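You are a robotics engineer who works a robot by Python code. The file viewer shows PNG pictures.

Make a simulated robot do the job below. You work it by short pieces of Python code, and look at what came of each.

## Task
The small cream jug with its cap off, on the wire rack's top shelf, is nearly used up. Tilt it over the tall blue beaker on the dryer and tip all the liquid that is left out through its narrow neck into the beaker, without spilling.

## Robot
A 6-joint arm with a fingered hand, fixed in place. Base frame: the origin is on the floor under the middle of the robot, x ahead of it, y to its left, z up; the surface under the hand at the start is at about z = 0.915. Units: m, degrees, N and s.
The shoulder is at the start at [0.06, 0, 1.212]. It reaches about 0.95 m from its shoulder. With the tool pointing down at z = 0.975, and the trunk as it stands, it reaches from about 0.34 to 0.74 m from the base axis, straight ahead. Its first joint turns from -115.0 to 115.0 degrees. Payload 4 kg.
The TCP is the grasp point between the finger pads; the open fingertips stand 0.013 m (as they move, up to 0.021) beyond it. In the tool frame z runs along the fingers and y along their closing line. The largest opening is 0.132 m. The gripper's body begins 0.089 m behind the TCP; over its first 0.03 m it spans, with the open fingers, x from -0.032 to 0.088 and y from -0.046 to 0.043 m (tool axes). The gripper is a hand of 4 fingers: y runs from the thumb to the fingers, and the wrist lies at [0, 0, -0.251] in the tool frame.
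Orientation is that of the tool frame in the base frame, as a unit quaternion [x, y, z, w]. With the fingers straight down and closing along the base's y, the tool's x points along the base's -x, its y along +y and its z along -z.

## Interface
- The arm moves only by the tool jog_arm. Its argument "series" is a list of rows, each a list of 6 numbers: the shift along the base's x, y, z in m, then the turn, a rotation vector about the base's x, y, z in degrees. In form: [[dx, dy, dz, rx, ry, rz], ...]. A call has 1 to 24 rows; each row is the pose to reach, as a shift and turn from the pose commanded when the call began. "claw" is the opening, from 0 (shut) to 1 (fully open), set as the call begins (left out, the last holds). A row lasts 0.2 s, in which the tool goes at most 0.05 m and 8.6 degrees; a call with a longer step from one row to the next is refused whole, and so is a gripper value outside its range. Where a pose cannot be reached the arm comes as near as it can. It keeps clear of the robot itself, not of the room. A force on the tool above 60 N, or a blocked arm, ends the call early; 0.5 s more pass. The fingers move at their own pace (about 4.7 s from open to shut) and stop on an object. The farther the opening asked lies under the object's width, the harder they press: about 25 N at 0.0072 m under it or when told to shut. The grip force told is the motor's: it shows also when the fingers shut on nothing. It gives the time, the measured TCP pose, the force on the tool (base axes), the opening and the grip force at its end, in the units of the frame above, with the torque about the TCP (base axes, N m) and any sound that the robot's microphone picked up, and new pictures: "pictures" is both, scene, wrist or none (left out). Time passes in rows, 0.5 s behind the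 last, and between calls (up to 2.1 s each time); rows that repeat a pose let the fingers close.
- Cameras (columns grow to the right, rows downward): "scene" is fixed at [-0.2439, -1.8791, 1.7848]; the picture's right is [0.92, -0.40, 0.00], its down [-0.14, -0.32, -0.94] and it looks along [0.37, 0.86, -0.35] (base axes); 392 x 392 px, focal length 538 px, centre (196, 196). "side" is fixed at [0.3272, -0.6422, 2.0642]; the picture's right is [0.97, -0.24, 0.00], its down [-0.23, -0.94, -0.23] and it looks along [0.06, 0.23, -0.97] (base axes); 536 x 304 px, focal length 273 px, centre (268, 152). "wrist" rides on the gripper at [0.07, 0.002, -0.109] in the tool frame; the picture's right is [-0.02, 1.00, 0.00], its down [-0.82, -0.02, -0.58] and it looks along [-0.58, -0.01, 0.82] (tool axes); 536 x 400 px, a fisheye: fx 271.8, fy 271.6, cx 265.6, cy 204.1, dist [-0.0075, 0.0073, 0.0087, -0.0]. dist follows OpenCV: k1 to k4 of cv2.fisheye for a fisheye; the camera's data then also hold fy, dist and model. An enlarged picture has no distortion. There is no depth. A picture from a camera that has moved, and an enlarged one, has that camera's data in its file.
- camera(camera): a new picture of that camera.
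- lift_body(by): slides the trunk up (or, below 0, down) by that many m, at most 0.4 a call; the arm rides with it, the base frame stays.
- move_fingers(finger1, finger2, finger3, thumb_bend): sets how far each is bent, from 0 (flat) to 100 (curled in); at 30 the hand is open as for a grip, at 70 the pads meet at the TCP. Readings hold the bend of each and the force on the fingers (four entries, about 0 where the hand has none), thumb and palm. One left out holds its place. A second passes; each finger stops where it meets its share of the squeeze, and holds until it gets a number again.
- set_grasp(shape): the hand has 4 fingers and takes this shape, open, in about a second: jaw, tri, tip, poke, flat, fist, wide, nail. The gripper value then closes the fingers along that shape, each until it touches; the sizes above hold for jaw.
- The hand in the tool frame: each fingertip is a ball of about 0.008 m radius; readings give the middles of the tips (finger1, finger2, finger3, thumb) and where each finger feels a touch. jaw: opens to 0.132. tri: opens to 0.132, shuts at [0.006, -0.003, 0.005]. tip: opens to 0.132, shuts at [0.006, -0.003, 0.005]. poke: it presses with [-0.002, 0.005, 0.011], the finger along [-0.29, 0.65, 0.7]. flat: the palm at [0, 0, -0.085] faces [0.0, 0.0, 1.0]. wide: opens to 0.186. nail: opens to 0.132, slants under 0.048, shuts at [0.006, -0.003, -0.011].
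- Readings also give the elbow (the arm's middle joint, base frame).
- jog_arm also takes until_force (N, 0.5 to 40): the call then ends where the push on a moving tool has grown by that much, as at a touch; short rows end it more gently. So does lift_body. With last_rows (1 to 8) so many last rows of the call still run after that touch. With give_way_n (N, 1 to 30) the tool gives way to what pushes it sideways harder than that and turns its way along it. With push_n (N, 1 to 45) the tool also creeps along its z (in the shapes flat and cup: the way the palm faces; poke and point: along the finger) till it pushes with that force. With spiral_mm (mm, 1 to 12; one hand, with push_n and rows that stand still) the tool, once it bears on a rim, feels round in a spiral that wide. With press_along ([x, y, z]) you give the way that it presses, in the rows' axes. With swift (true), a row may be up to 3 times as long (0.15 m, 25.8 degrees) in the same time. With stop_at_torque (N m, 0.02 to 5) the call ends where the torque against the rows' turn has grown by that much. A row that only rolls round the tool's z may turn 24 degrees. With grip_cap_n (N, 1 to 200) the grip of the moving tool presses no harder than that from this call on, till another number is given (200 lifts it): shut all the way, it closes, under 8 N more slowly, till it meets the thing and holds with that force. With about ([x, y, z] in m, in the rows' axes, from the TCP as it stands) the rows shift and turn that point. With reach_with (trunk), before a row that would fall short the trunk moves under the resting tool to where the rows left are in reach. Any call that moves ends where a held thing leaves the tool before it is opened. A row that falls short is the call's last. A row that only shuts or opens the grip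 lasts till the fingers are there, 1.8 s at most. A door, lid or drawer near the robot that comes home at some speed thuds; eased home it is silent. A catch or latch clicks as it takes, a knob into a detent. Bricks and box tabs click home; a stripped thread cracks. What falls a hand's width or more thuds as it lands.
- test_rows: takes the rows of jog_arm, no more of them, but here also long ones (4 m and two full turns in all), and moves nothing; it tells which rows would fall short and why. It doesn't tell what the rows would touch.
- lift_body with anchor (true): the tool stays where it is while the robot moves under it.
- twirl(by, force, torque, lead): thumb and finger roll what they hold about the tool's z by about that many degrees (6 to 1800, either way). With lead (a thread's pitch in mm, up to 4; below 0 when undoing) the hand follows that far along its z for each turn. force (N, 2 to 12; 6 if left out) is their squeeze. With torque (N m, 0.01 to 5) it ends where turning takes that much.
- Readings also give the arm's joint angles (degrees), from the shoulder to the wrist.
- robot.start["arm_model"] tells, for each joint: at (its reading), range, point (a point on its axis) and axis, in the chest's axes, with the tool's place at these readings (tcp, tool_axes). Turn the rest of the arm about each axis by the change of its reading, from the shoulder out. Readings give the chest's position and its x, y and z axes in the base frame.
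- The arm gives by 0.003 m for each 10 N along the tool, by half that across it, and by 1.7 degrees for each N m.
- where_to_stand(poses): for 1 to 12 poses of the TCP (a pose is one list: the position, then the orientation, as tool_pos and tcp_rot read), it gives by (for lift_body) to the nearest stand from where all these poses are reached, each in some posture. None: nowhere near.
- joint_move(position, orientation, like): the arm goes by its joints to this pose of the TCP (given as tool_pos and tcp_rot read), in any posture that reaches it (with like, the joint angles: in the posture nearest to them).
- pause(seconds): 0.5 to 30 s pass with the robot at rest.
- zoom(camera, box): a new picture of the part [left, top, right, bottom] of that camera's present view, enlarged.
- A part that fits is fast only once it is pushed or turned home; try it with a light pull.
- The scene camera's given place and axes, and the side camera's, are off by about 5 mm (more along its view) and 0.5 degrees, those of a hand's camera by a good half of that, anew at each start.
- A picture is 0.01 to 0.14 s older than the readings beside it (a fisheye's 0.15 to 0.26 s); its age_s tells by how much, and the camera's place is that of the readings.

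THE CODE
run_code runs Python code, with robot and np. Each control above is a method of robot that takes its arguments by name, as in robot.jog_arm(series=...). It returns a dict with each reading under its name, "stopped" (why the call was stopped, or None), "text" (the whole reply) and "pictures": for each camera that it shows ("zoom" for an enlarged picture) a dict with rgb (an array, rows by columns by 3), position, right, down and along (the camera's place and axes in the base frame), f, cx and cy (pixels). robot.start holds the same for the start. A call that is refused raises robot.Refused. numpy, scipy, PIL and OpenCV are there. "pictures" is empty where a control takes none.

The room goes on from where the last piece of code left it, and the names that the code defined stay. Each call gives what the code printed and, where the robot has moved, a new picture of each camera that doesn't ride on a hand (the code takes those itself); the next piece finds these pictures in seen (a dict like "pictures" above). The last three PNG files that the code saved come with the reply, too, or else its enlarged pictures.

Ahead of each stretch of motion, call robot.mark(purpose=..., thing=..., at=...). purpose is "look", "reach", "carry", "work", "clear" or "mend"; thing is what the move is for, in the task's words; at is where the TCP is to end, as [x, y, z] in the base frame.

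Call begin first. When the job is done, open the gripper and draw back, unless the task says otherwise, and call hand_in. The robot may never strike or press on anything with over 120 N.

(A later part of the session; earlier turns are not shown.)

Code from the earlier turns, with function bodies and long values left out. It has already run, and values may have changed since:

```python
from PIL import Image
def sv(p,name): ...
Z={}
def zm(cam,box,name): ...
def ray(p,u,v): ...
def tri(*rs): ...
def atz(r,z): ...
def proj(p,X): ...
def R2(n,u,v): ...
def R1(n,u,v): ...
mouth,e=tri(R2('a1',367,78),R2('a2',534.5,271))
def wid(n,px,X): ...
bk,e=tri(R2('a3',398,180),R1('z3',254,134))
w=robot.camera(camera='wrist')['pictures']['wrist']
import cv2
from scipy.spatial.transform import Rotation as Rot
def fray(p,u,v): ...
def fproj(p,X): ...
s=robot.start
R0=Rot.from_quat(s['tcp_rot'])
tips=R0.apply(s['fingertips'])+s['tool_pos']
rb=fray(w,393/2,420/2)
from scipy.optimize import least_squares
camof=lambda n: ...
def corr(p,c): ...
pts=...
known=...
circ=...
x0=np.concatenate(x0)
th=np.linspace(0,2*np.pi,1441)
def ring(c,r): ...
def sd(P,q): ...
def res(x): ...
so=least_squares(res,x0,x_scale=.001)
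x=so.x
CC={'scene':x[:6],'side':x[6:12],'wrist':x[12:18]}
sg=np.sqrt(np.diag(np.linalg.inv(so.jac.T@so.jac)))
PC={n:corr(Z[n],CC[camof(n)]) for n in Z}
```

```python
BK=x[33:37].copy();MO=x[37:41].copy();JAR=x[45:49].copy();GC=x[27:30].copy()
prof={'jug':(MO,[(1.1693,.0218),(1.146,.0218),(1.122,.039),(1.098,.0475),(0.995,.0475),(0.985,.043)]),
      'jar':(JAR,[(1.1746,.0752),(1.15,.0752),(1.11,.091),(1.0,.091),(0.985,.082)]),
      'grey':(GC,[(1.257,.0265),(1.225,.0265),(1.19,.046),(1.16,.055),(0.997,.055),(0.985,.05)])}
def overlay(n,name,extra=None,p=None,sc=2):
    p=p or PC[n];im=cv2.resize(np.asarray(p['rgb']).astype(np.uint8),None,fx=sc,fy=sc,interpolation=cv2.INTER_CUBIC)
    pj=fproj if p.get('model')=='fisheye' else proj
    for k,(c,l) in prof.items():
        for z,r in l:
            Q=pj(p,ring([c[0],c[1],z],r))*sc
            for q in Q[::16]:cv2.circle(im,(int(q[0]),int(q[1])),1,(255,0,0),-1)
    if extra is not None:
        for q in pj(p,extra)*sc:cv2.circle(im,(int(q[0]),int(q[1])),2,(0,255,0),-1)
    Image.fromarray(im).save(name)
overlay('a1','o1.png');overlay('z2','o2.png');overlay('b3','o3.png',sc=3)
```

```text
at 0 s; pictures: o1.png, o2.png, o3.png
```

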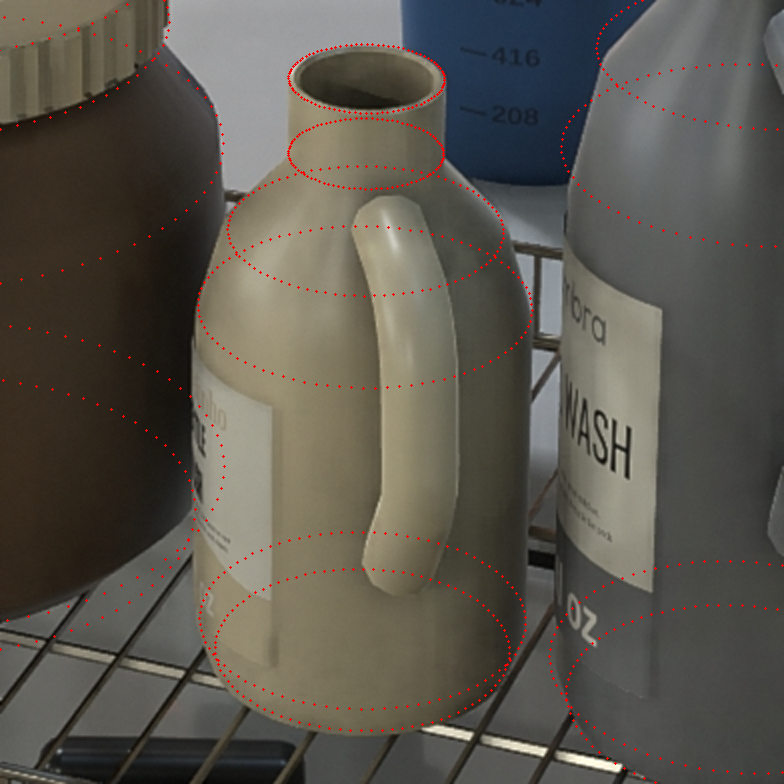

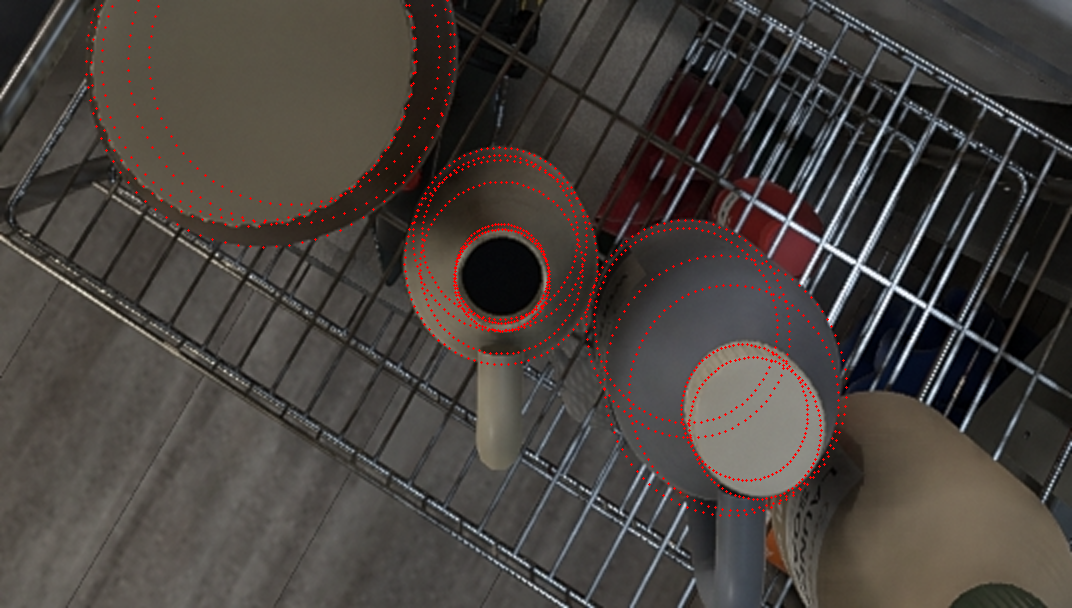

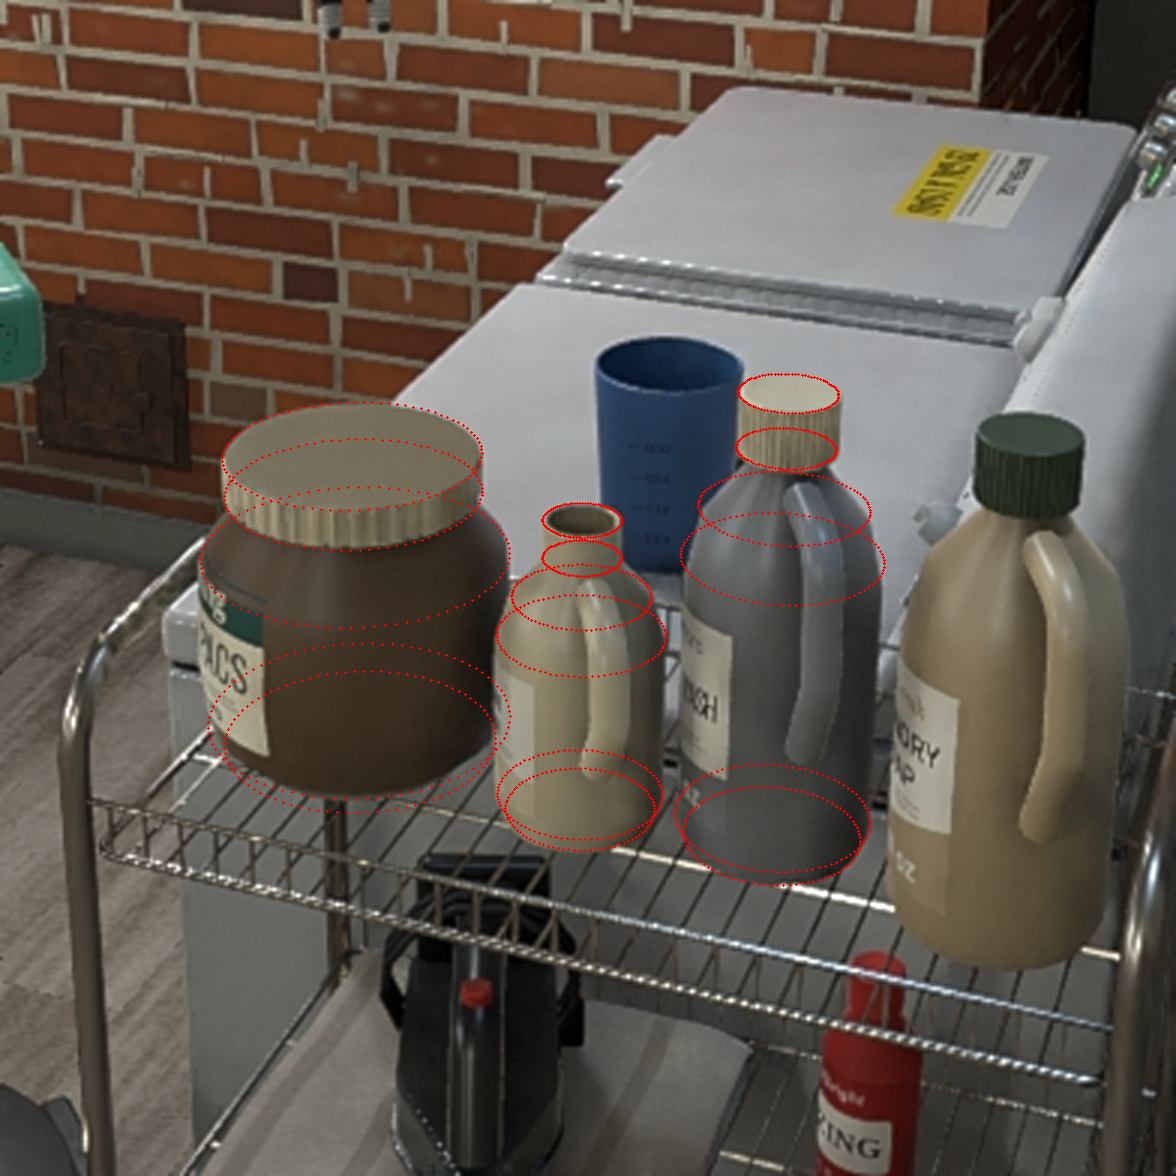

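```python
AM=robot.start['arm_model'];q0=np.array(AM['at']);PT=np.array(AM['point']);AX=np.array(AM['axis']);RG=np.array(AM['range'])
J=[0,1,3,4,5,6]
def fk(q,chest=np.array([-0.0008,0.0008,1.2124])):
    R=np.eye(3);t=np.zeros(3);P=[]
    for i in J:
        P.append(R@PT[i]+t+chest)
        Ri=Rot.from_rotvec(AX[i]/np.linalg.norm(AX[i])*np.radians(q[i]-q0[i])).as_matrix()
        t=R@(PT[i]-Ri@PT[i])+t;R=R@Ri
    return R@np.array(AM['tcp'])+t+chest,Rot.from_matrix(R@np.array(AM['tool_axes']).T),np.array(P)
def ik(p,R,q):
    def f(v):
        qq=np.zeros(7);qq[J]=v;a,b,_=fk(qq);return np.r_[a-p,.2*(b*R.inv()).as_rotvec()]
    s=least_squares(f,np.array(q)[J],method='lm');qq=np.zeros(7);qq[J]=s.x;return qq,np.linalg.norm(s.fun)
def toolR(beta,pitch):
    b,p=np.radians([beta,pitch]);z=-np.array([np.cos(b)*np.cos(p),np.sin(b)*np.cos(p),np.sin(p)])
    x=np.array([0,0,1.])-z*z[2];x/=np.linalg.norm(x);return Rot.from_matrix(np.c_[x,np.cross(z,x),z])
def slerp(Ra,Rb,t): return Rot.from_rotvec((Rb*Ra.inv()).as_rotvec()*t)*Ra
def follow(q,pa,Ra,pb,Rb,n=10,show=False):
    for t in np.linspace(0,1,n+1)[1:]:
        q,e=ik(pa+(pb-pa)*t,slerp(Ra,Rb,t),q)
        if show:print(q.round(0),round(e,4))
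    return q,e
p0=np.array(s['tool_pos'])
for beta in(55,62):
    Rg=toolR(beta,15);u=np.array([np.cos(np.radians(beta)),np.sin(np.radians(beta)),0])
    pn=np.r_[MO[:2],1.175];pre=pn+u*.1+[0,0,.03]
    q,e=follow(q0,p0,R0,pre,Rg,show=True);q,e=follow(q,pre,Rg,pn,Rg);print('neck',q.round(0),e)
    pb=np.r_[MO[:2]+[.06,.04],1.062];q,e=follow(q,pn,Rg,pb,Rg);print('body',q.round(0),e,fk(q)[2][[2,4]])
    for b2 in (beta,90,120,146):
      for sgn in(1,-1):
        u2=np.array([np.cos(np.radians(b2)),np.sin(np.radians(b2)),0]);d=np.cross(u2*sgn,[0,0,1])
        Rp=toolR(b2,15);pp=np.r_[BK[:2],1.14]-d*.11
        qq,e=follow(q,pb,Rg,pp,Rp);a=qq.copy()
        qq,e=follow(qq,pp,Rp,pp+d*.05+[0,0,.05],Rot.from_rotvec(u2*sgn*np.radians(155))*Rp)
        print(b2,sgn,a.round(0),qq.round(0),round(e,4))
# rail height
print(tri(ray(PC['b3'],62/2,535/2),ray(PC['b2'],180/2,377/2)))
```

```text
[  37.    9.    0.   91.   -7.   83. -130.] 0.0
[  37.   15.    0.   87.  -15.   84. -134.] 0.0
[  38.   21.    0.   82.  -22.   84. -138.] 0.0
[  38.   27.    0.   78.  -30.   84. -142.] 0.0
[  39.   32.    0.   75.  -38.   83. -145.] 0.0
[  40.   38.    0.   71.  -46.   82. -148.] 0.0
[  41.   44.    0.   68.  -55.   80. -151.] 0.0
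[  43.   49.    0.   64.  -63.   78. -153.] 0.0
[  45.   55.    0.   60.  -72.   76. -155.] 0.0
[  47.   61.    0.   55.  -81.   73. -157.] 0.0
neck [  55.   70.    0.   40.  -82.   66. -164.] 3.208621372290038e-16
body [  49.   83.    0.   32.  -82.   71. -158.] 2.8004261699864225e-16 [[ 0.3156 -0.295   1.2216]
 [ 0.5038 -0.5121  1.1271]]
55 1 [   8.   55.    0.   83.  -60.   95. -127.] [  11.   73.    0.   57.  -81.  122. -296.] 0.0
55 -1 [  15.   85.    0.   13.  -73.   96. -167.] [  13.   91.    0.   13. -100.  106.  -15.] 0.0059
90 1 [  14.   42.    0.  120.  -99.   71. -109.] [  12.   57.    0.  102. -100.  101. -266.] 0.0
90 -1 [   9.   64.    0.   62.  -83.   74. -146.] [  11.   62.    0.   85. -111.   93.   33.] 0.0
120 1 [  33.   38.    0.  133. -151.   67.  -94.] [  22.   51.    0.  123. -137.  100. -248.] 0.0
120 -1 [   9.   48.    0.  103. -118.   58. -117.] [  16.   53.    0.  114. -143.   94.   57.] 0.0
146 1 [  50.   40.    0.  126. -198.   61.  -85.] [  39.   51.    0.  127. -178.  101. -244.] 0.0
146 -1 [  17.   40.    0.  125. -162.   61.  -95.] [  29.   51.    0.  127. -181.  101.   64.] 0.0
[  36.    9.    0.   92.   -7.   82. -131.] 0.0
[  37.   14.    0.   88.  -15.   83. -135.] 0.0
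[  37.   20.    0.   85.  -23.   82. -139.] 0.0
[  38.   25.    0.   82.  -31.   81. -142.] 0.0
[  39.   29.    0.   80.  -39.   79. -145.] 0.0
[  40.   34.    0.   79.  -48.   76. -147.] 0.0
[  41.   39.    0.   77.  -57.   73. -148.] 0.0
[  43.   44.    0.   76.  -67.   70. -149.] 0.0
[  45.   49.    0.   74.  -78.   68. -149.] 0.0
[  48.   54.    0.   71.  -88.   65. -148.] 0.0
neck [  56.   64.    0.   55.  -90.   58. -155.] 3.024211652630501e-16
body [  50.   75.    0.   51.  -90.   64. -147.] 2.6225714513423076e-16 [[ 0.3084 -0.2948  1.2747]
 [ 0.4786 -0.4966  1.1271]]
62 1 [   8.   52.    0.   92.  -66.   89. -124.] [  11.   68.    0.   68.  -82.  116. -289.] 0.0
62 -1 [  14.   85.    0.   13.  -74.   94. -169.] [ 12.  80.   0.  39. -98. 104.   1.] 0.0
90 1 [  14.   42.    0.  120.  -99.   71. -109.] [  12.   57.    0.  102. -100.  101. -266.] 0.0
90 -1 [   9.   64.    0.   62.  -83.   74. -146.] [  11.   62.    0.   85. -111.   93.   33.] 0.0
120 1 [  33.   38.    0.  133. -151.   67.  -94.] [  22.   51.    0.  123. -137.  100. -248.] 0.0
120 -1 [   9.   48.    0.  103. -118.   58. -117.] [  16.   53.    0.  114. -143.   94.   57.] 0.0
146 1 [  50.   40.    0.  126. -198.   61.  -85.] [  39.   51.    0.  127. -178.  101. -244.] 0.0
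146 -1 [  17.   40.    0.  125. -162.   61.  -95.] [  29.   51.    0.  127. -181.  101.   64.] 0.0
(array([ 0.036 , -0.6739,  1.0144]), [np.float64(0.002811061386996011), np.float64(0.0028110613869959723)])
at 0 s; pictures: none, as the robot has not moved
```

```python
for uv in [(440,95),(650,222),(860,348)]:
    X=atz(ray(PC['b2'],uv[0]/2,uv[1]/2),1.014);print('rail',X,(X[:2]-MO[:2])@[.707,.707])
for uv in [(470,240),(700,390)]:
    X=atz(ray(PC['b2'],uv[0]/2,uv[1]/2),.98);print('midwire',X,(X[:2]-MO[:2])@[.707,.707])
for z in (1.11,1.125,1.14):
    X=atz(ray(PC['a2'],531/2,530/2),z);d=X[:2]-MO[:2];print('handle',X,np.linalg.norm(d),np.degrees(np.arctan2(d[1],d[0])))
cmd={'p':p0.copy(),'R':R0}
def U(b): return np.array([np.cos(np.radians(b)),np.sin(np.radians(b)),0])
def ease(n):
    t=np.linspace(0,1,n+1)[1:];return t*t*(3-2*t)
def bez(P,t):
    P=[np.array(a,float) for a in P]
    while len(P)>1:P=[a+(b-a)*t for a,b in zip(P,P[1:])]
    return P[0]
def rows(poses): return [[float(v) for v in np.r_[p-cmd['p'],np.degrees((R*cmd['R'].inv()).as_rotvec())]] for p,R in poses]
KEYS=['clock','tool_pos','ft_force','wrist_torque','width','gripper_force','bend','finger forces','joint angles','stopped']
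def go(poses,full=False,**k):
    global last
    last=r=robot.jog_arm(series=rows(poses),**k)
    if r['stopped'] is None: cmd['p'],cmd['R']=np.array(poses[-1][0]),poses[-1][1]
    else: cmd['p'],cmd['R']=np.array(r['tool_pos']),Rot.from_quat(r['tcp_rot'])
    print(r['text'] if full else {k:r.get(k) for k in KEYS})
    print('err',np.array(r['tool_pos'])-poses[-1][0],np.degrees((Rot.from_quat(r['tcp_rot'])*poses[-1][1].inv()).as_rotvec()))
    return r
Rn=toolR(55,15);pn=np.r_[MO[:2],1.178];pre=pn+U(55)*.085+[0,0,.015]
path=[(bez([p0,p0+[.04,-.15,-.02],pre+U(55)*.12+[0,0,.035],pre],t),slerp(R0,Rn,min(1,t*1.03))) for t in ease(19)]
print(robot.test_rows(series=rows(path))['text'])
P=np.array([p0]+[a for a,b in path]);print(np.linalg.norm(np.diff(P,axis=0),axis=1).max(),np.degrees((Rn*R0.inv()).magnitude()))
```

```text
rail [ 0.3192 -0.4818  1.014 ] 0.20069156967943977
rail [ 0.4804 -0.6444  1.014 ] 0.1997179571237748
rail [ 0.6336 -0.7978  1.014 ] 0.19956973782322693
midwire [ 0.3143 -0.6189  0.98  ] 0.10026965858209105
midwire [ 0.4882 -0.802   0.98  ] 0.09371719887248807
handle [ 0.2808 -0.8401  1.11  ] 0.09220384227105892 -104.99799188282995
handle [ 0.2815 -0.837   1.125 ] 0.08902550378606763 -105.07462888287326
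handle [ 0.2822 -0.8339  1.14  ] 0.08584733636905736 -105.15694041968457
every row is in reach
fingertips at the last pose, as now bent (base frame): [[0.288, -0.647, 1.21], [0.293, -0.639, 1.175], [0.414, -0.724, 1.175], [0.409, -0.732, 1.21]]
0.043623149558740776 90.63578823789155
at 0 s; pictures: scene, side
```

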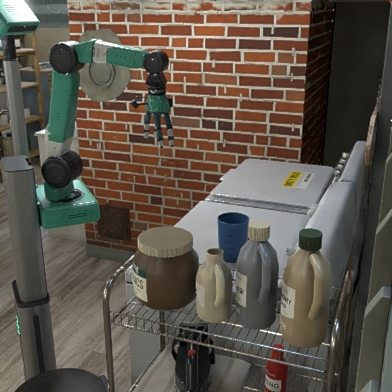

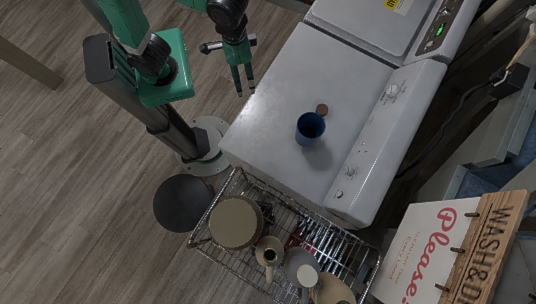

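```python
robot.mark(purpose='reach',thing='small cream jug',at=[float(v) for v in pn])
r=go(path,claw=0.5)
def wr(name):
    w=robot.camera(camera='wrist')['pictures']['wrist'];Z[name]=w
    Image.fromarray(np.asarray(w['rgb']).astype(np.uint8)).resize((1072,800),Image.LANCZOS).save(name+'.png');return w
def tipsw(r): return Rot.from_quat(r['tcp_rot']).apply(r['fingertips'])+r['tool_pos']
w=wr('w2');overlay('w2','o1.png',p=w,extra=tipsw(r))
p=zm('side',[235,180,335,290],'e1');overlay('e1','o2.png',p=corr(p,CC['side']),extra=tipsw(r))
p=zm('scene',[175,180,295,300],'e2');overlay('e2','o3.png',p=corr(p,CC['scene']),extra=tipsw(r))
print(r['fingertips'],r['chest position'])
```

```text
{'clock': 4.3, 'tool_pos': [0.3543, -0.6815, 1.1936], 'ft_force': [-0.5, 0.0, 0.5], 'wrist_torque': [0.01, 0.0, 0.02], 'width': 0.0656, 'gripper_force': 0.1, 'bend': [50.0, 50.0, 50.0, 50.0], 'finger forces': [0.0, 0.0, 0.0, 0.0, 0.0, 0.0], 'joint angles': [48.0, 62.6, 0.0, 53.9, -82.0, 72.0, -156.4], 'stopped': None}
err [ 0.0009 -0.0001  0.0006] [-0.1315  0.1162 -0.3327]
[[0.0175, 0.0406, 0.0047], [-0.0173, 0.0411, 0.0048], [-0.0175, -0.0414, 0.0054], [0.0179, -0.0412, 0.0049]] [-0.0007, 0.0008, 1.2124]
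at 4 s; pictures: scene, side, o2.png, e2.png, o3.png
```

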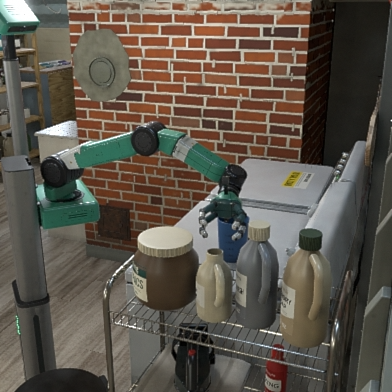

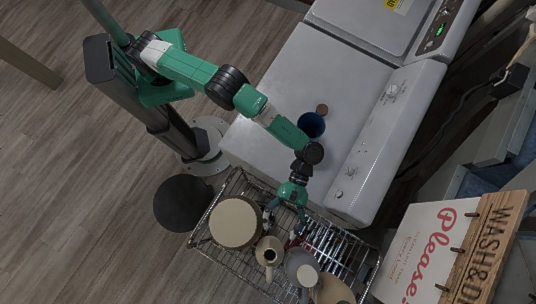

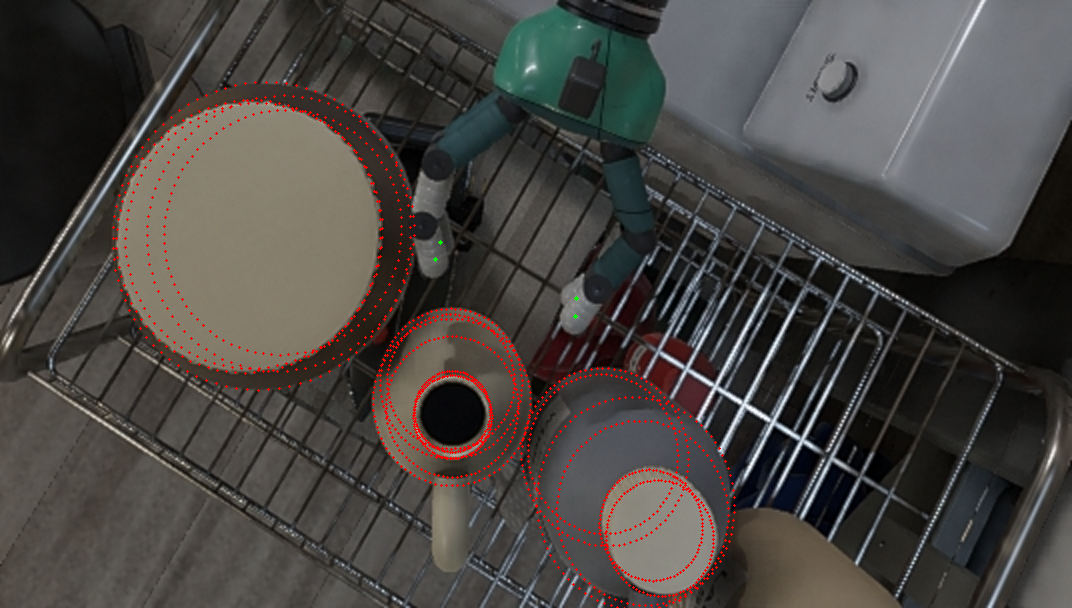

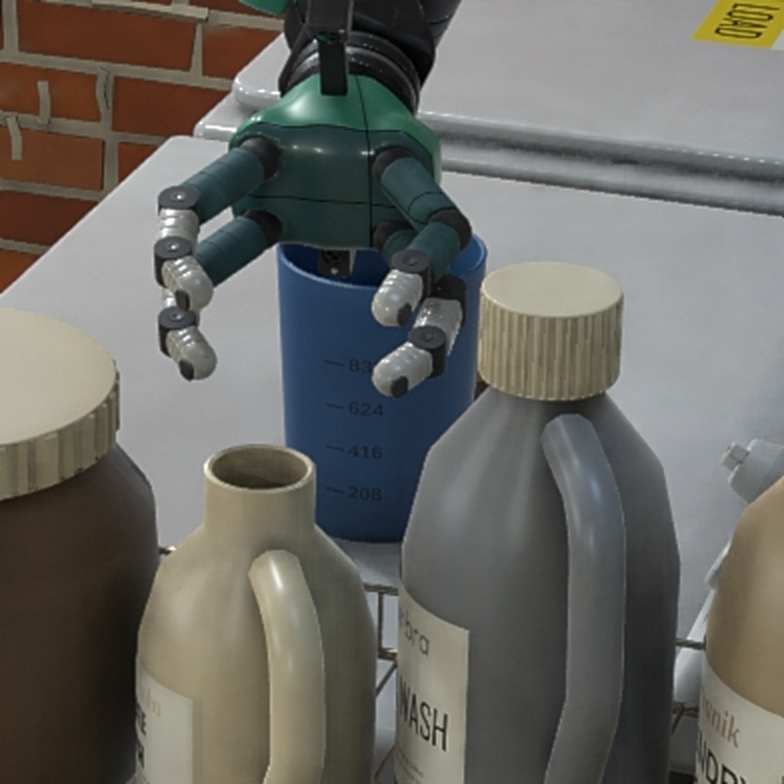

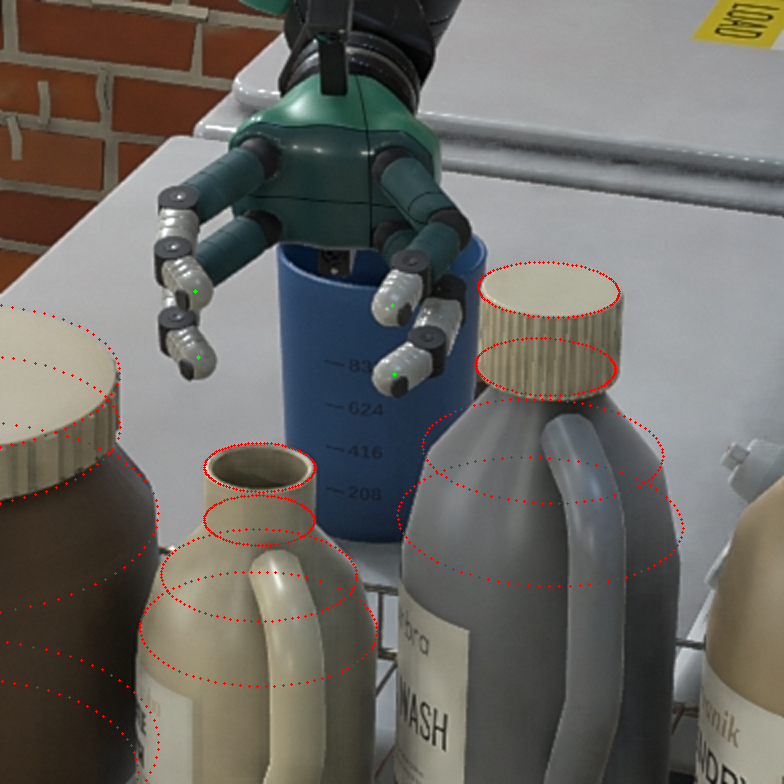

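View /workdir/runs/start0/o1.png

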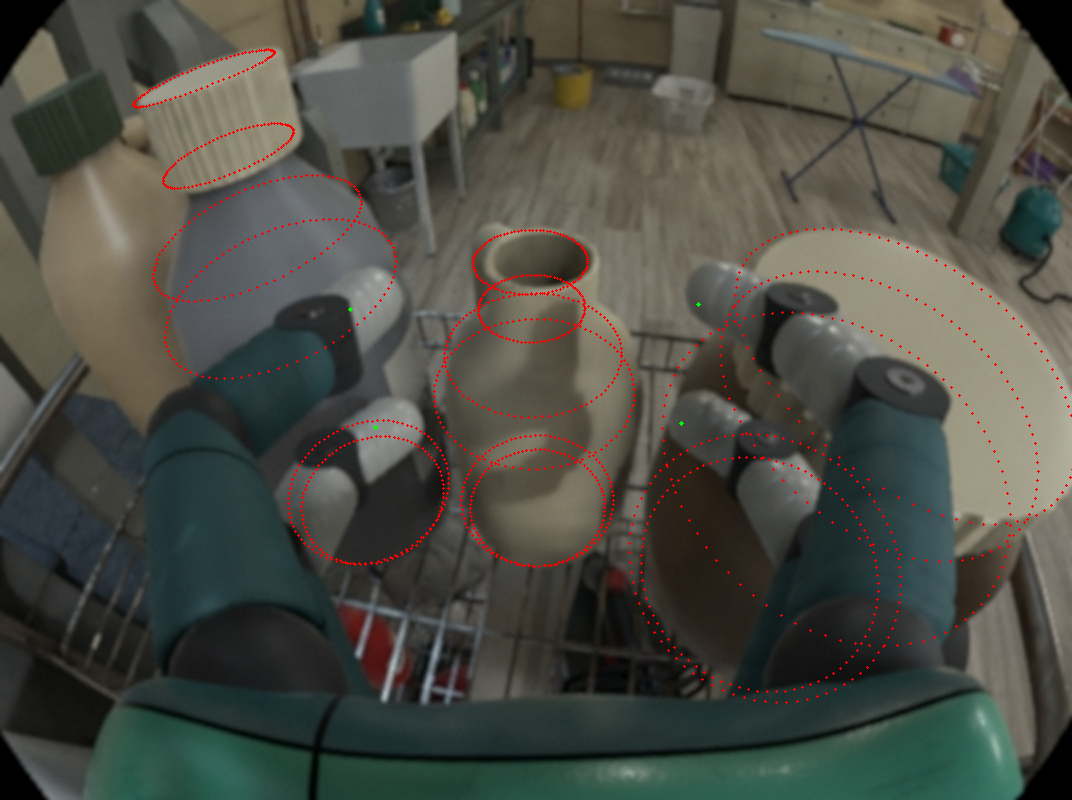

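```python
pe1=corr(Z['e1'],CC['side']);Rt=Rot.from_quat(r['tcp_rot']);pt=np.array(r['tool_pos'])
def intool(u,v,xx=.018):
    o,d=ray(pe1,u/2,v/2);o=Rt.inv().apply(o-pt);d=Rt.inv().apply(d);return o+d*(xx-o[0])/d[0]
for uv in [(512,108),(437,162),(425,224),(433,261),(618,148),(638,238),(594,287),(575,318)]:print(intool(*uv))
def finger_pts(open_,wide=0):
    ty=open_/2+.008
    k=(ty-.041)/(.074-.041)
    j2=np.array([.060,-.050])*(1-k)+np.array([.060,-.050])*k
    j3=np.array([.052,-.014])*(1-k)+np.array([.072,-.018])*k
    out=[]
    for xx in(.018,-.018):
        for sg in(1,-1):
            ch=[(.03,-.087,.011),(*j2,.0105),(*j3,.0095),(ty,.005,.0085)]
            for a,b in zip(ch,ch[1:]):
                for t in np.linspace(0,1,6):
                    c=np.array(a)*(1-t)+np.array(b)*t;out.append([xx,sg*c[0],c[1],c[2]])
    return np.array(out)
prof['grey']=(GC+[.001,0,0],[(1.257,.027),(1.225,.027),(1.19,.045),(1.16,.0535),(0.997,.0535),(0.985,.05)])
def dist_rev(P,c,l):
    zs=np.array([a for a,b in l])[::-1];rs=np.array([b for a,b in l])[::-1]
    zz=np.linspace(zs[0],zs[-1],150);rr=np.interp(zz,zs,rs)
    rho=np.linalg.norm(P[:,:2]-c[:2],axis=1)
    return np.sqrt(np.maximum(rho[:,None]-rr,0)**2+(P[:,2:3]-zz)**2).min(1)
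def clear(p,R,o):
    F=finger_pts(o);P=R.apply(F[:,:3])+p
    return {k:round(float((dist_rev(P,*prof[k])-F[:,3]).min()),4) for k in prof}
for b in(48,50,52,55):
  for pit in(15,25,35):
    R=toolR(b,pit);pp=np.r_[MO[:2],1.159]-R.apply([-.018,0,.005])
    print(b,pit,clear(pp,R,.066),clear(pp,R,.056),ik(pp,R,r['joint angles'])[0].round(0))
```

```text
[ 0.018   0.0307 -0.0881]
[ 0.018   0.0584 -0.0455]
[ 0.018   0.0526 -0.0115]
[0.018  0.0414 0.0058]
[ 0.018  -0.0299 -0.0889]
[ 0.018  -0.057  -0.0475]
[ 0.018  -0.0444 -0.0139]
[ 0.018  -0.0409  0.0056]
48 15 {'jug': 0.0107, 'jar': 0.0053, 'grey': -0.0014} {'jug': 0.0057, 'jar': 0.0053, 'grey': 0.001} [  55.   82.    0.   13.  -76.   76. -179.]
48 25 {'jug': 0.0107, 'jar': 0.0061, 'grey': -0.0007} {'jug': 0.0057, 'jar': 0.0065, 'grey': 0.0018} [  56.   79.    0.   13.  -65.   75. -185.]
48 35 {'jug': 0.0107, 'jar': 0.0084, 'grey': -0.0002} {'jug': 0.0057, 'jar': 0.0094, 'grey': 0.0024} [  58.   76.    0.   13.  -54.   74. -190.]
50 15 {'jug': 0.0107, 'jar': 0.0031, 'grey': -0.0004} {'jug': 0.0057, 'jar': 0.0031, 'grey': 0.0022} [  55.   82.    0.   13.  -76.   75. -179.]
50 25 {'jug': 0.0107, 'jar': 0.0045, 'grey': 0.0002} {'jug': 0.0057, 'jar': 0.0047, 'grey': 0.0028} [  56.   79.    0.   13.  -65.   74. -186.]
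50 35 {'jug': 0.0107, 'jar': 0.0074, 'grey': 0.0006} {'jug': 0.0057, 'jar': 0.0084, 'grey': 0.0033} [  58.   76.    0.   13.  -54.   73. -192.]
52 15 {'jug': 0.0107, 'jar': 0.001, 'grey': 0.0006} {'jug': 0.0057, 'jar': 0.001, 'grey': 0.0032} [  55.   74.    0.   30.  -79.   70. -170.]
52 25 {'jug': 0.0107, 'jar': 0.003, 'grey': 0.0011} {'jug': 0.0057, 'jar': 0.003, 'grey': 0.0037} [  56.   79.    0.   13.  -64.   73. -187.]
52 35 {'jug': 0.0107, 'jar': 0.0065, 'grey': 0.0015} {'jug': 0.0057, 'jar': 0.0074, 'grey': 0.0041} [  58.   76.    0.   13.  -53.   73. -193.]
55 15 {'jug': 0.0107, 'jar': -0.002, 'grey': 0.0023} {'jug': 0.0057, 'jar': -0.002, 'grey': 0.0048} [  55.   70.    0.   40.  -82.   66. -164.]
55 25 {'jug': 0.0107, 'jar': 0.0009, 'grey': 0.0028} {'jug': 0.0057, 'jar': 0.0009, 'grey': 0.0053} [  57.   70.    0.   33.  -68.   65. -177.]
55 35 {'jug': 0.0107, 'jar': 0.0054, 'grey': 0.003} {'jug': 0.0057, 'jar': 0.0061, 'grey': 0.0055} [  59.   76.    0.   13.  -52.   71. -196.]
at 4 s; pictures: none, as the robot has not moved
```

```python
Rn=toolR(53.5,15);pn=np.r_[MO[:2],1.159]-Rn.apply([-.018,0,.004])+[0.0,-0.0005,0]
a=cmd['p'].copy();Ra=cmd['R']
path=[(bez([a,a-U(55)*.04+[.001,-.001,-.002],pn],t),slerp(Ra,Rn,min(1,t*1.5))) for t in ease(8)]
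print(robot.test_rows(series=rows(path))['text'])
robot.mark(purpose='reach',thing='small cream jug',at=[float(v) for v in pn])
r=go(path,claw=0.43)
def look(r,sb=[235,205,315,285],cb=[170,215,285,330]):
    w=robot.camera(camera='wrist')['pictures']['wrist'];Z['wl']=w
    Z['sl']=p=robot.zoom(camera='side',box=sb)['pictures']['zoom']
    Z['cl']=q=robot.zoom(camera='scene',box=cb)['pictures']['zoom']
    for n,a in(('wl',w),('sl',p),('cl',q)):
        im=Image.fromarray(np.asarray(a['rgb']).astype(np.uint8));im.resize((im.width*2,im.height*2),Image.LANCZOS).save(n+'.png')
    PC['sl']=corr(p,CC['side']);PC['cl']=corr(q,CC['scene'])
look(r);print(tipsw(r))
```

```text
every row is in reach
fingertips at the last pose, as now bent (base frame): [[0.266, -0.735, 1.194], [0.271, -0.728, 1.16], [0.337, -0.777, 1.16], [0.332, -0.784, 1.194]]
{'clock': 6.3, 'tool_pos': [0.3047, -0.7526, 1.1781], 'ft_force': [-0.3, -0.1, 0.2], 'wrist_torque': [-0.01, 0.01, 0.0], 'width': 0.0554, 'gripper_force': 0.0, 'bend': [53.0, 53.0, 53.0, 53.0], 'finger forces': [0.1, 0.0, 0.0, 0.0, 0.1, 0.1], 'joint angles': [55.0, 72.2, 0.0, 34.9, -80.3, 68.4, -167.2], 'stopped': None}
err [ 0.0005 -0.0004  0.0007] [ 0.0774  0.0355 -0.1043]
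[[ 0.2703 -0.7387  1.194 ]
 [ 0.2757 -0.7322  1.1589]
 [ 0.3335 -0.7745  1.1596]
 [ 0.3278 -0.7813  1.1933]]
at 6 s; pictures: scene, side, wl.png, sl.png, cl.png
```

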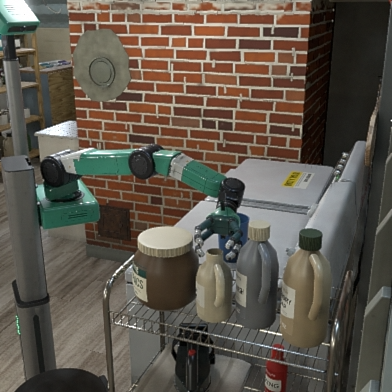

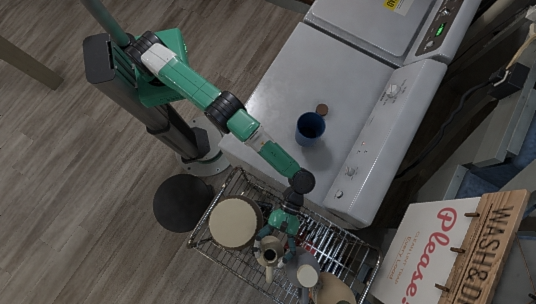

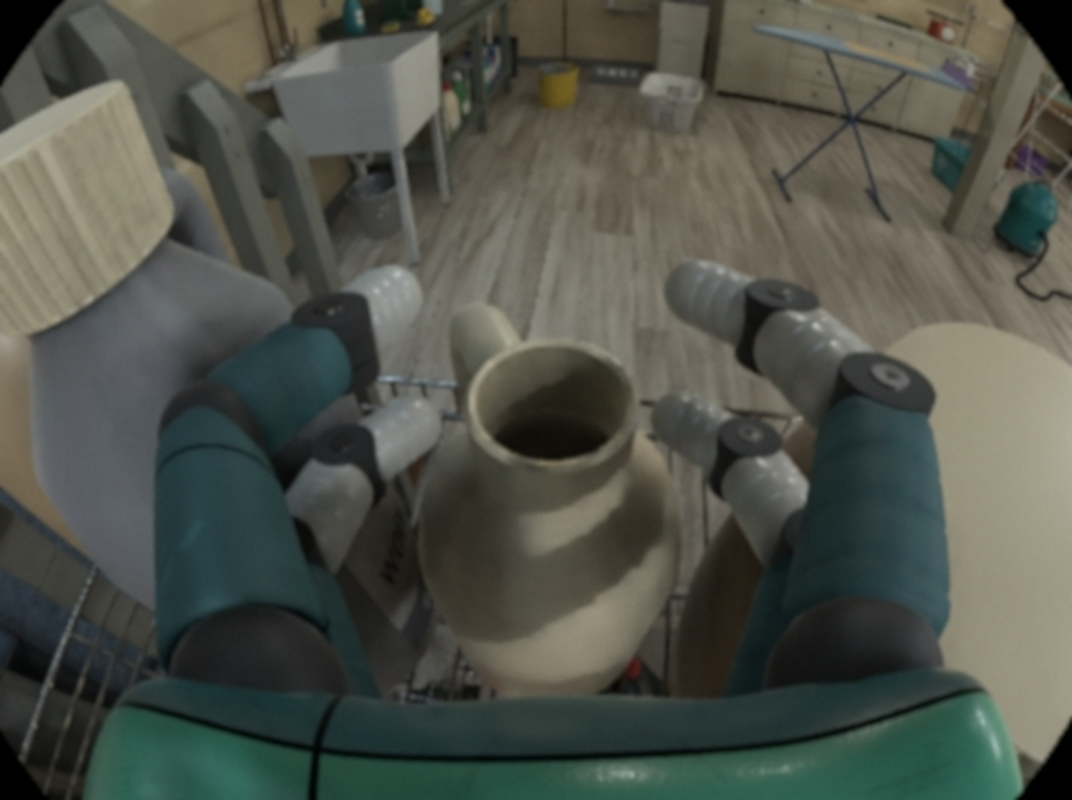

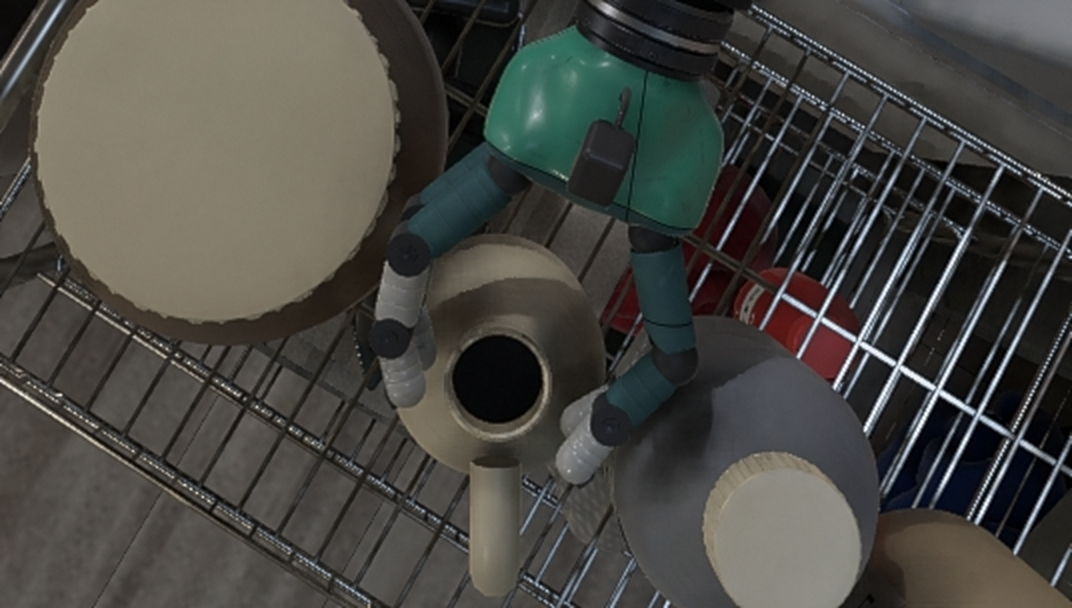

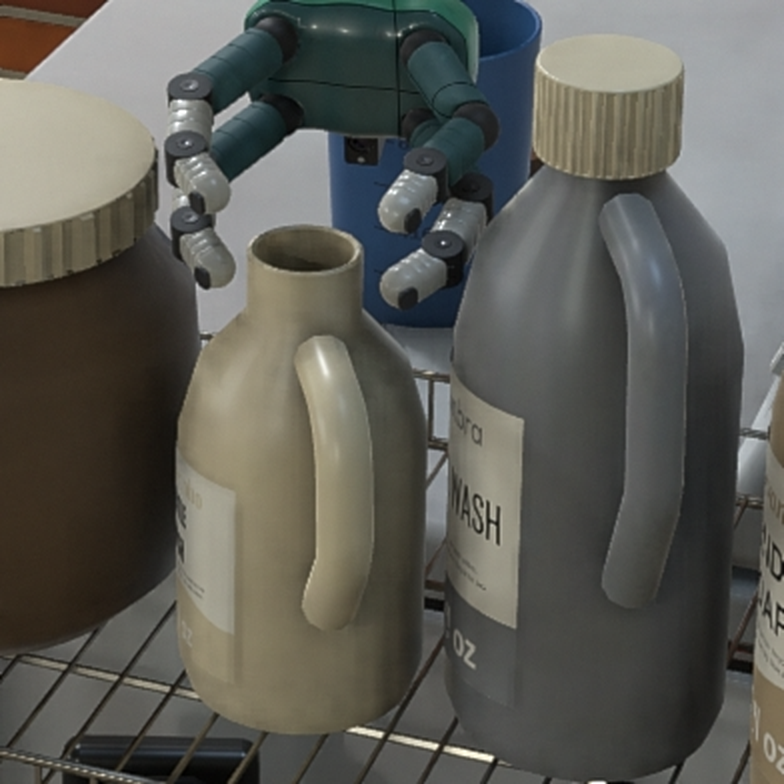

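```python
pn=pn+[0,.0015,0]
r=go([(pn,Rn)]*5,claw=0.25,full=True)
look(r);print(tipsw(r))
```

```text
clock: 7.4
tool_pos: [0.3053, -0.751, 1.1799]
tcp_rot: [-0.356, 0.708, -0.274, -0.545]
ft_force: [0.3, 1.2, 1.0]
mean force: [0.19, 0.02, -0.18]
wrist_torque: [0.02, -0.03, -0.01]
width: 0.0294
gripper_force: 0.1
shape: jaw
bend: [74.0, 59.0, 59.0, 63.0]
finger forces: [0.0, 7.3, 7.3, 0.1, 0.1, 0.0]
fingertips: [[0.0186, 0.0043, -0.0028], [-0.0183, 0.0271, 0.0045], [-0.0182, -0.0273, 0.0054], [0.0178, -0.0123, 0.0004]]
touch: [-, [-0.0181, 0.0221, 0.0049], [-0.0189, -0.0215, 0.0042], -]
joint angles: [55.0, 71.7, 0.0, 36.2, -80.6, 68.3, -166.5]
elbow: [0.2774, -0.3149, 1.3016]
joints allow a turn about the tool's z of: [340.0, 0.0]
trunk travel left (down, up): [-0.919, 0.071]
chest position: [-0.0008, 0.0008, 1.2124]
chest axes: [[1.0, 0.0, 0.0], [0.0, 1.0, 0.0], [0.0, 0.0, 1.0]]
err [ 0.0011 -0.0003  0.0025] [-0.1384  0.1066 -0.1137]
[[ 0.3006 -0.7501  1.1986]
 [ 0.2837 -0.7346  1.1611]
 [ 0.3269 -0.7677  1.1609]
 [ 0.3122 -0.7623  1.197 ]]
at 7 s; pictures: scene, side, wl.png, sl.png, cl.png
```

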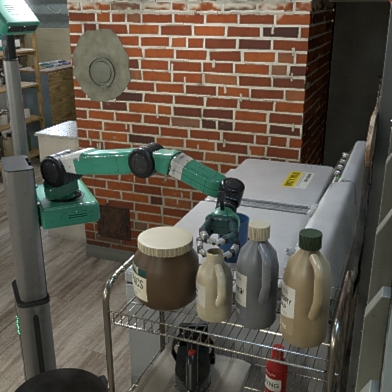

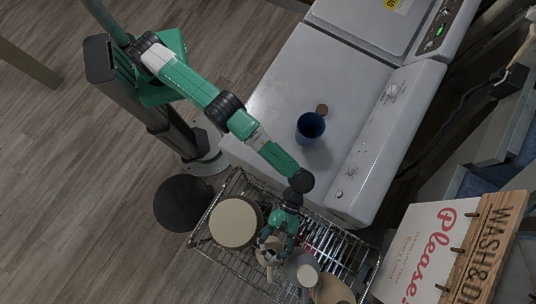

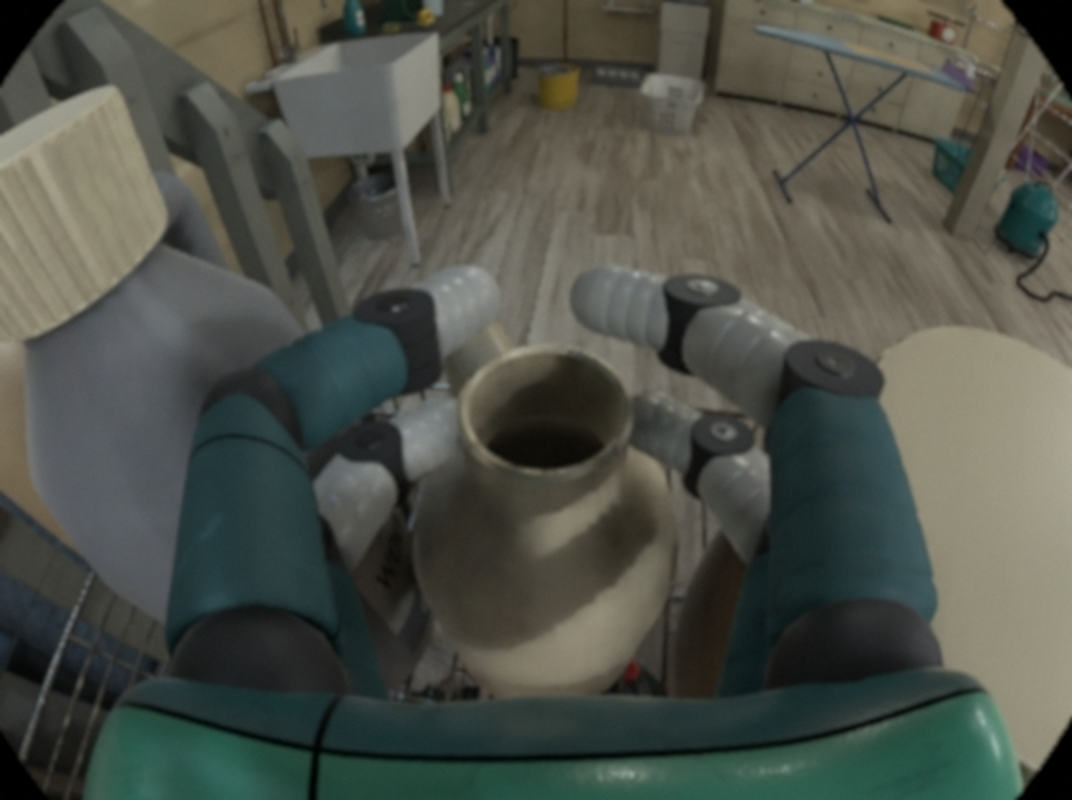

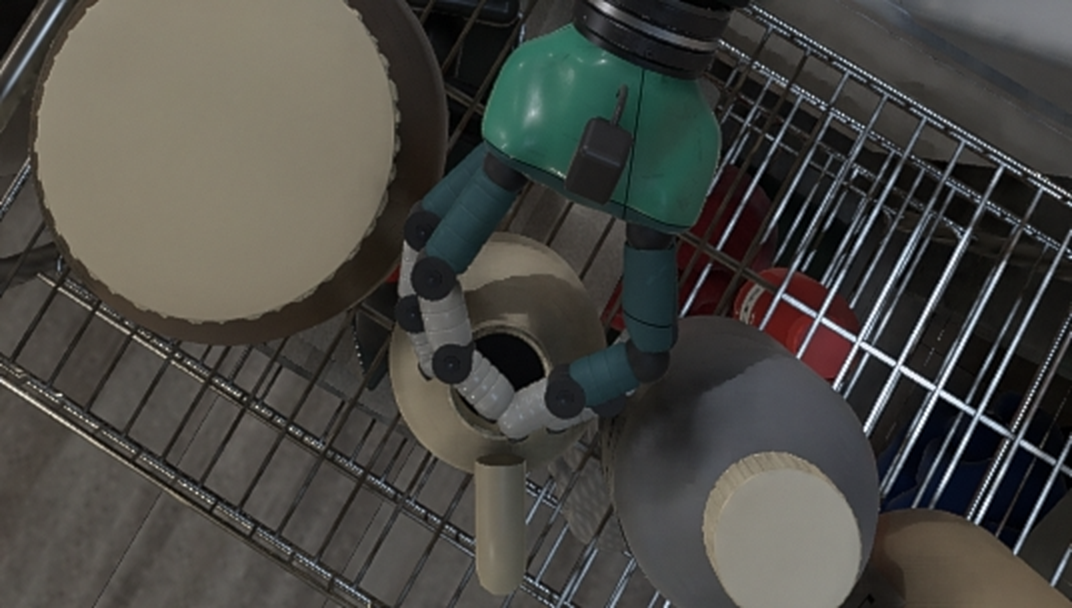

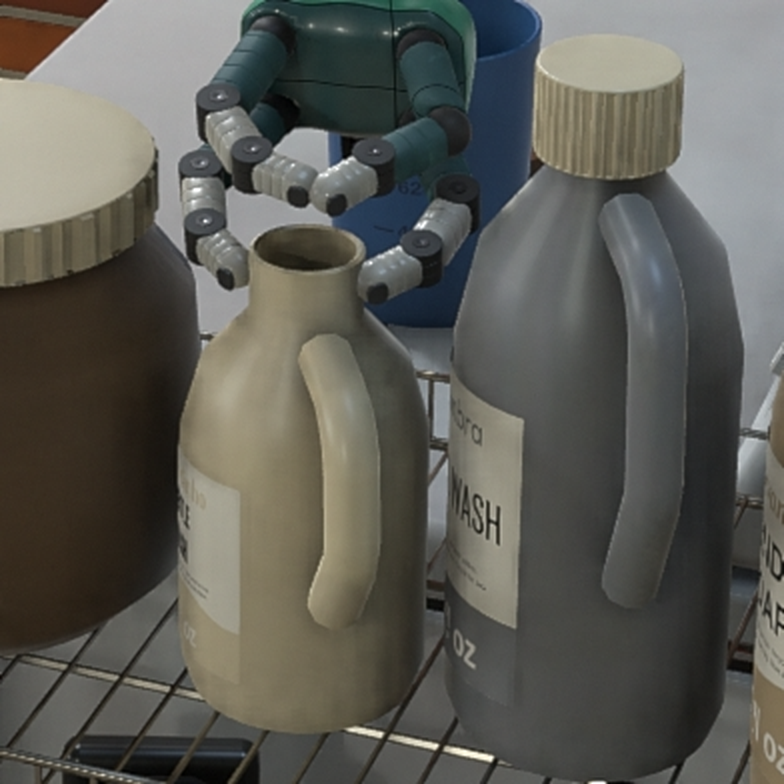

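```python
def N(b): return U(b+90)
PS=np.r_[MO[:2],0]+U(55)*.116+N(55)*(-.020);print(PS,(PS[:2]-MO[:2])@[.707,.707])
off=pn-np.r_[MO[:2],0]
robot.mark(purpose='carry',thing='small cream jug',at=[float(v) for v in PS+off])
r=go([(pn+[0,0,.011*t]+U(55)*.003*t*t,Rn) for t in ease(3)],full=True)
look(r);print(tipsw(r))
```

```text
[ 0.3875 -0.6675  0.    ] 0.11769288725049337
clock: 8.5
tool_pos: [0.3059, -0.75, 1.1876]
tcp_rot: [-0.358, 0.708, -0.273, -0.544]
ft_force: [-0.1, -0.1, -2.0]
wrist_torque: [0.01, 0.02, 0.02]
width: 0.0331
gripper_force: 0.1
shape: jaw
bend: [60.0, 58.0, 58.0, 60.0]
finger forces: [0.0, 5.1, 5.0, 0.0, 0.0, 0.1]
fingertips: [[0.018, 0.024, 0.0051], [-0.0182, 0.0286, 0.0062], [-0.0177, -0.0269, 0.0065], [0.0175, -0.0239, 0.0054]]
touch: [-, [-0.0182, 0.0221, 0.0072], [-0.019, -0.0205, 0.0053], -]
joint angles: [54.8, 70.6, 0.0, 36.7, -80.3, 68.6, -167.1]
elbow: [0.2778, -0.311, 1.3044]
joints allow a turn about the tool's z of: [340.0, 0.0]
trunk travel left (down, up): [-0.919, 0.071]
chest position: [-0.0007, 0.0006, 1.2124]
chest axes: [[1.0, 0.0, -0.0001], [0.0, 1.0, 0.0002], [0.0001, -0.0002, 1.0]]
err [ 0.     -0.0018 -0.0008] [0.1083 0.1292 0.0178]
[[ 0.2809 -0.7435  1.2037]
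 [ 0.2821 -0.734   1.1685]
 [ 0.3265 -0.7673  1.1687]
 [ 0.3194 -0.7721  1.203 ]]
at 9 s; pictures: scene, side, wl.png, sl.png, cl.png
```

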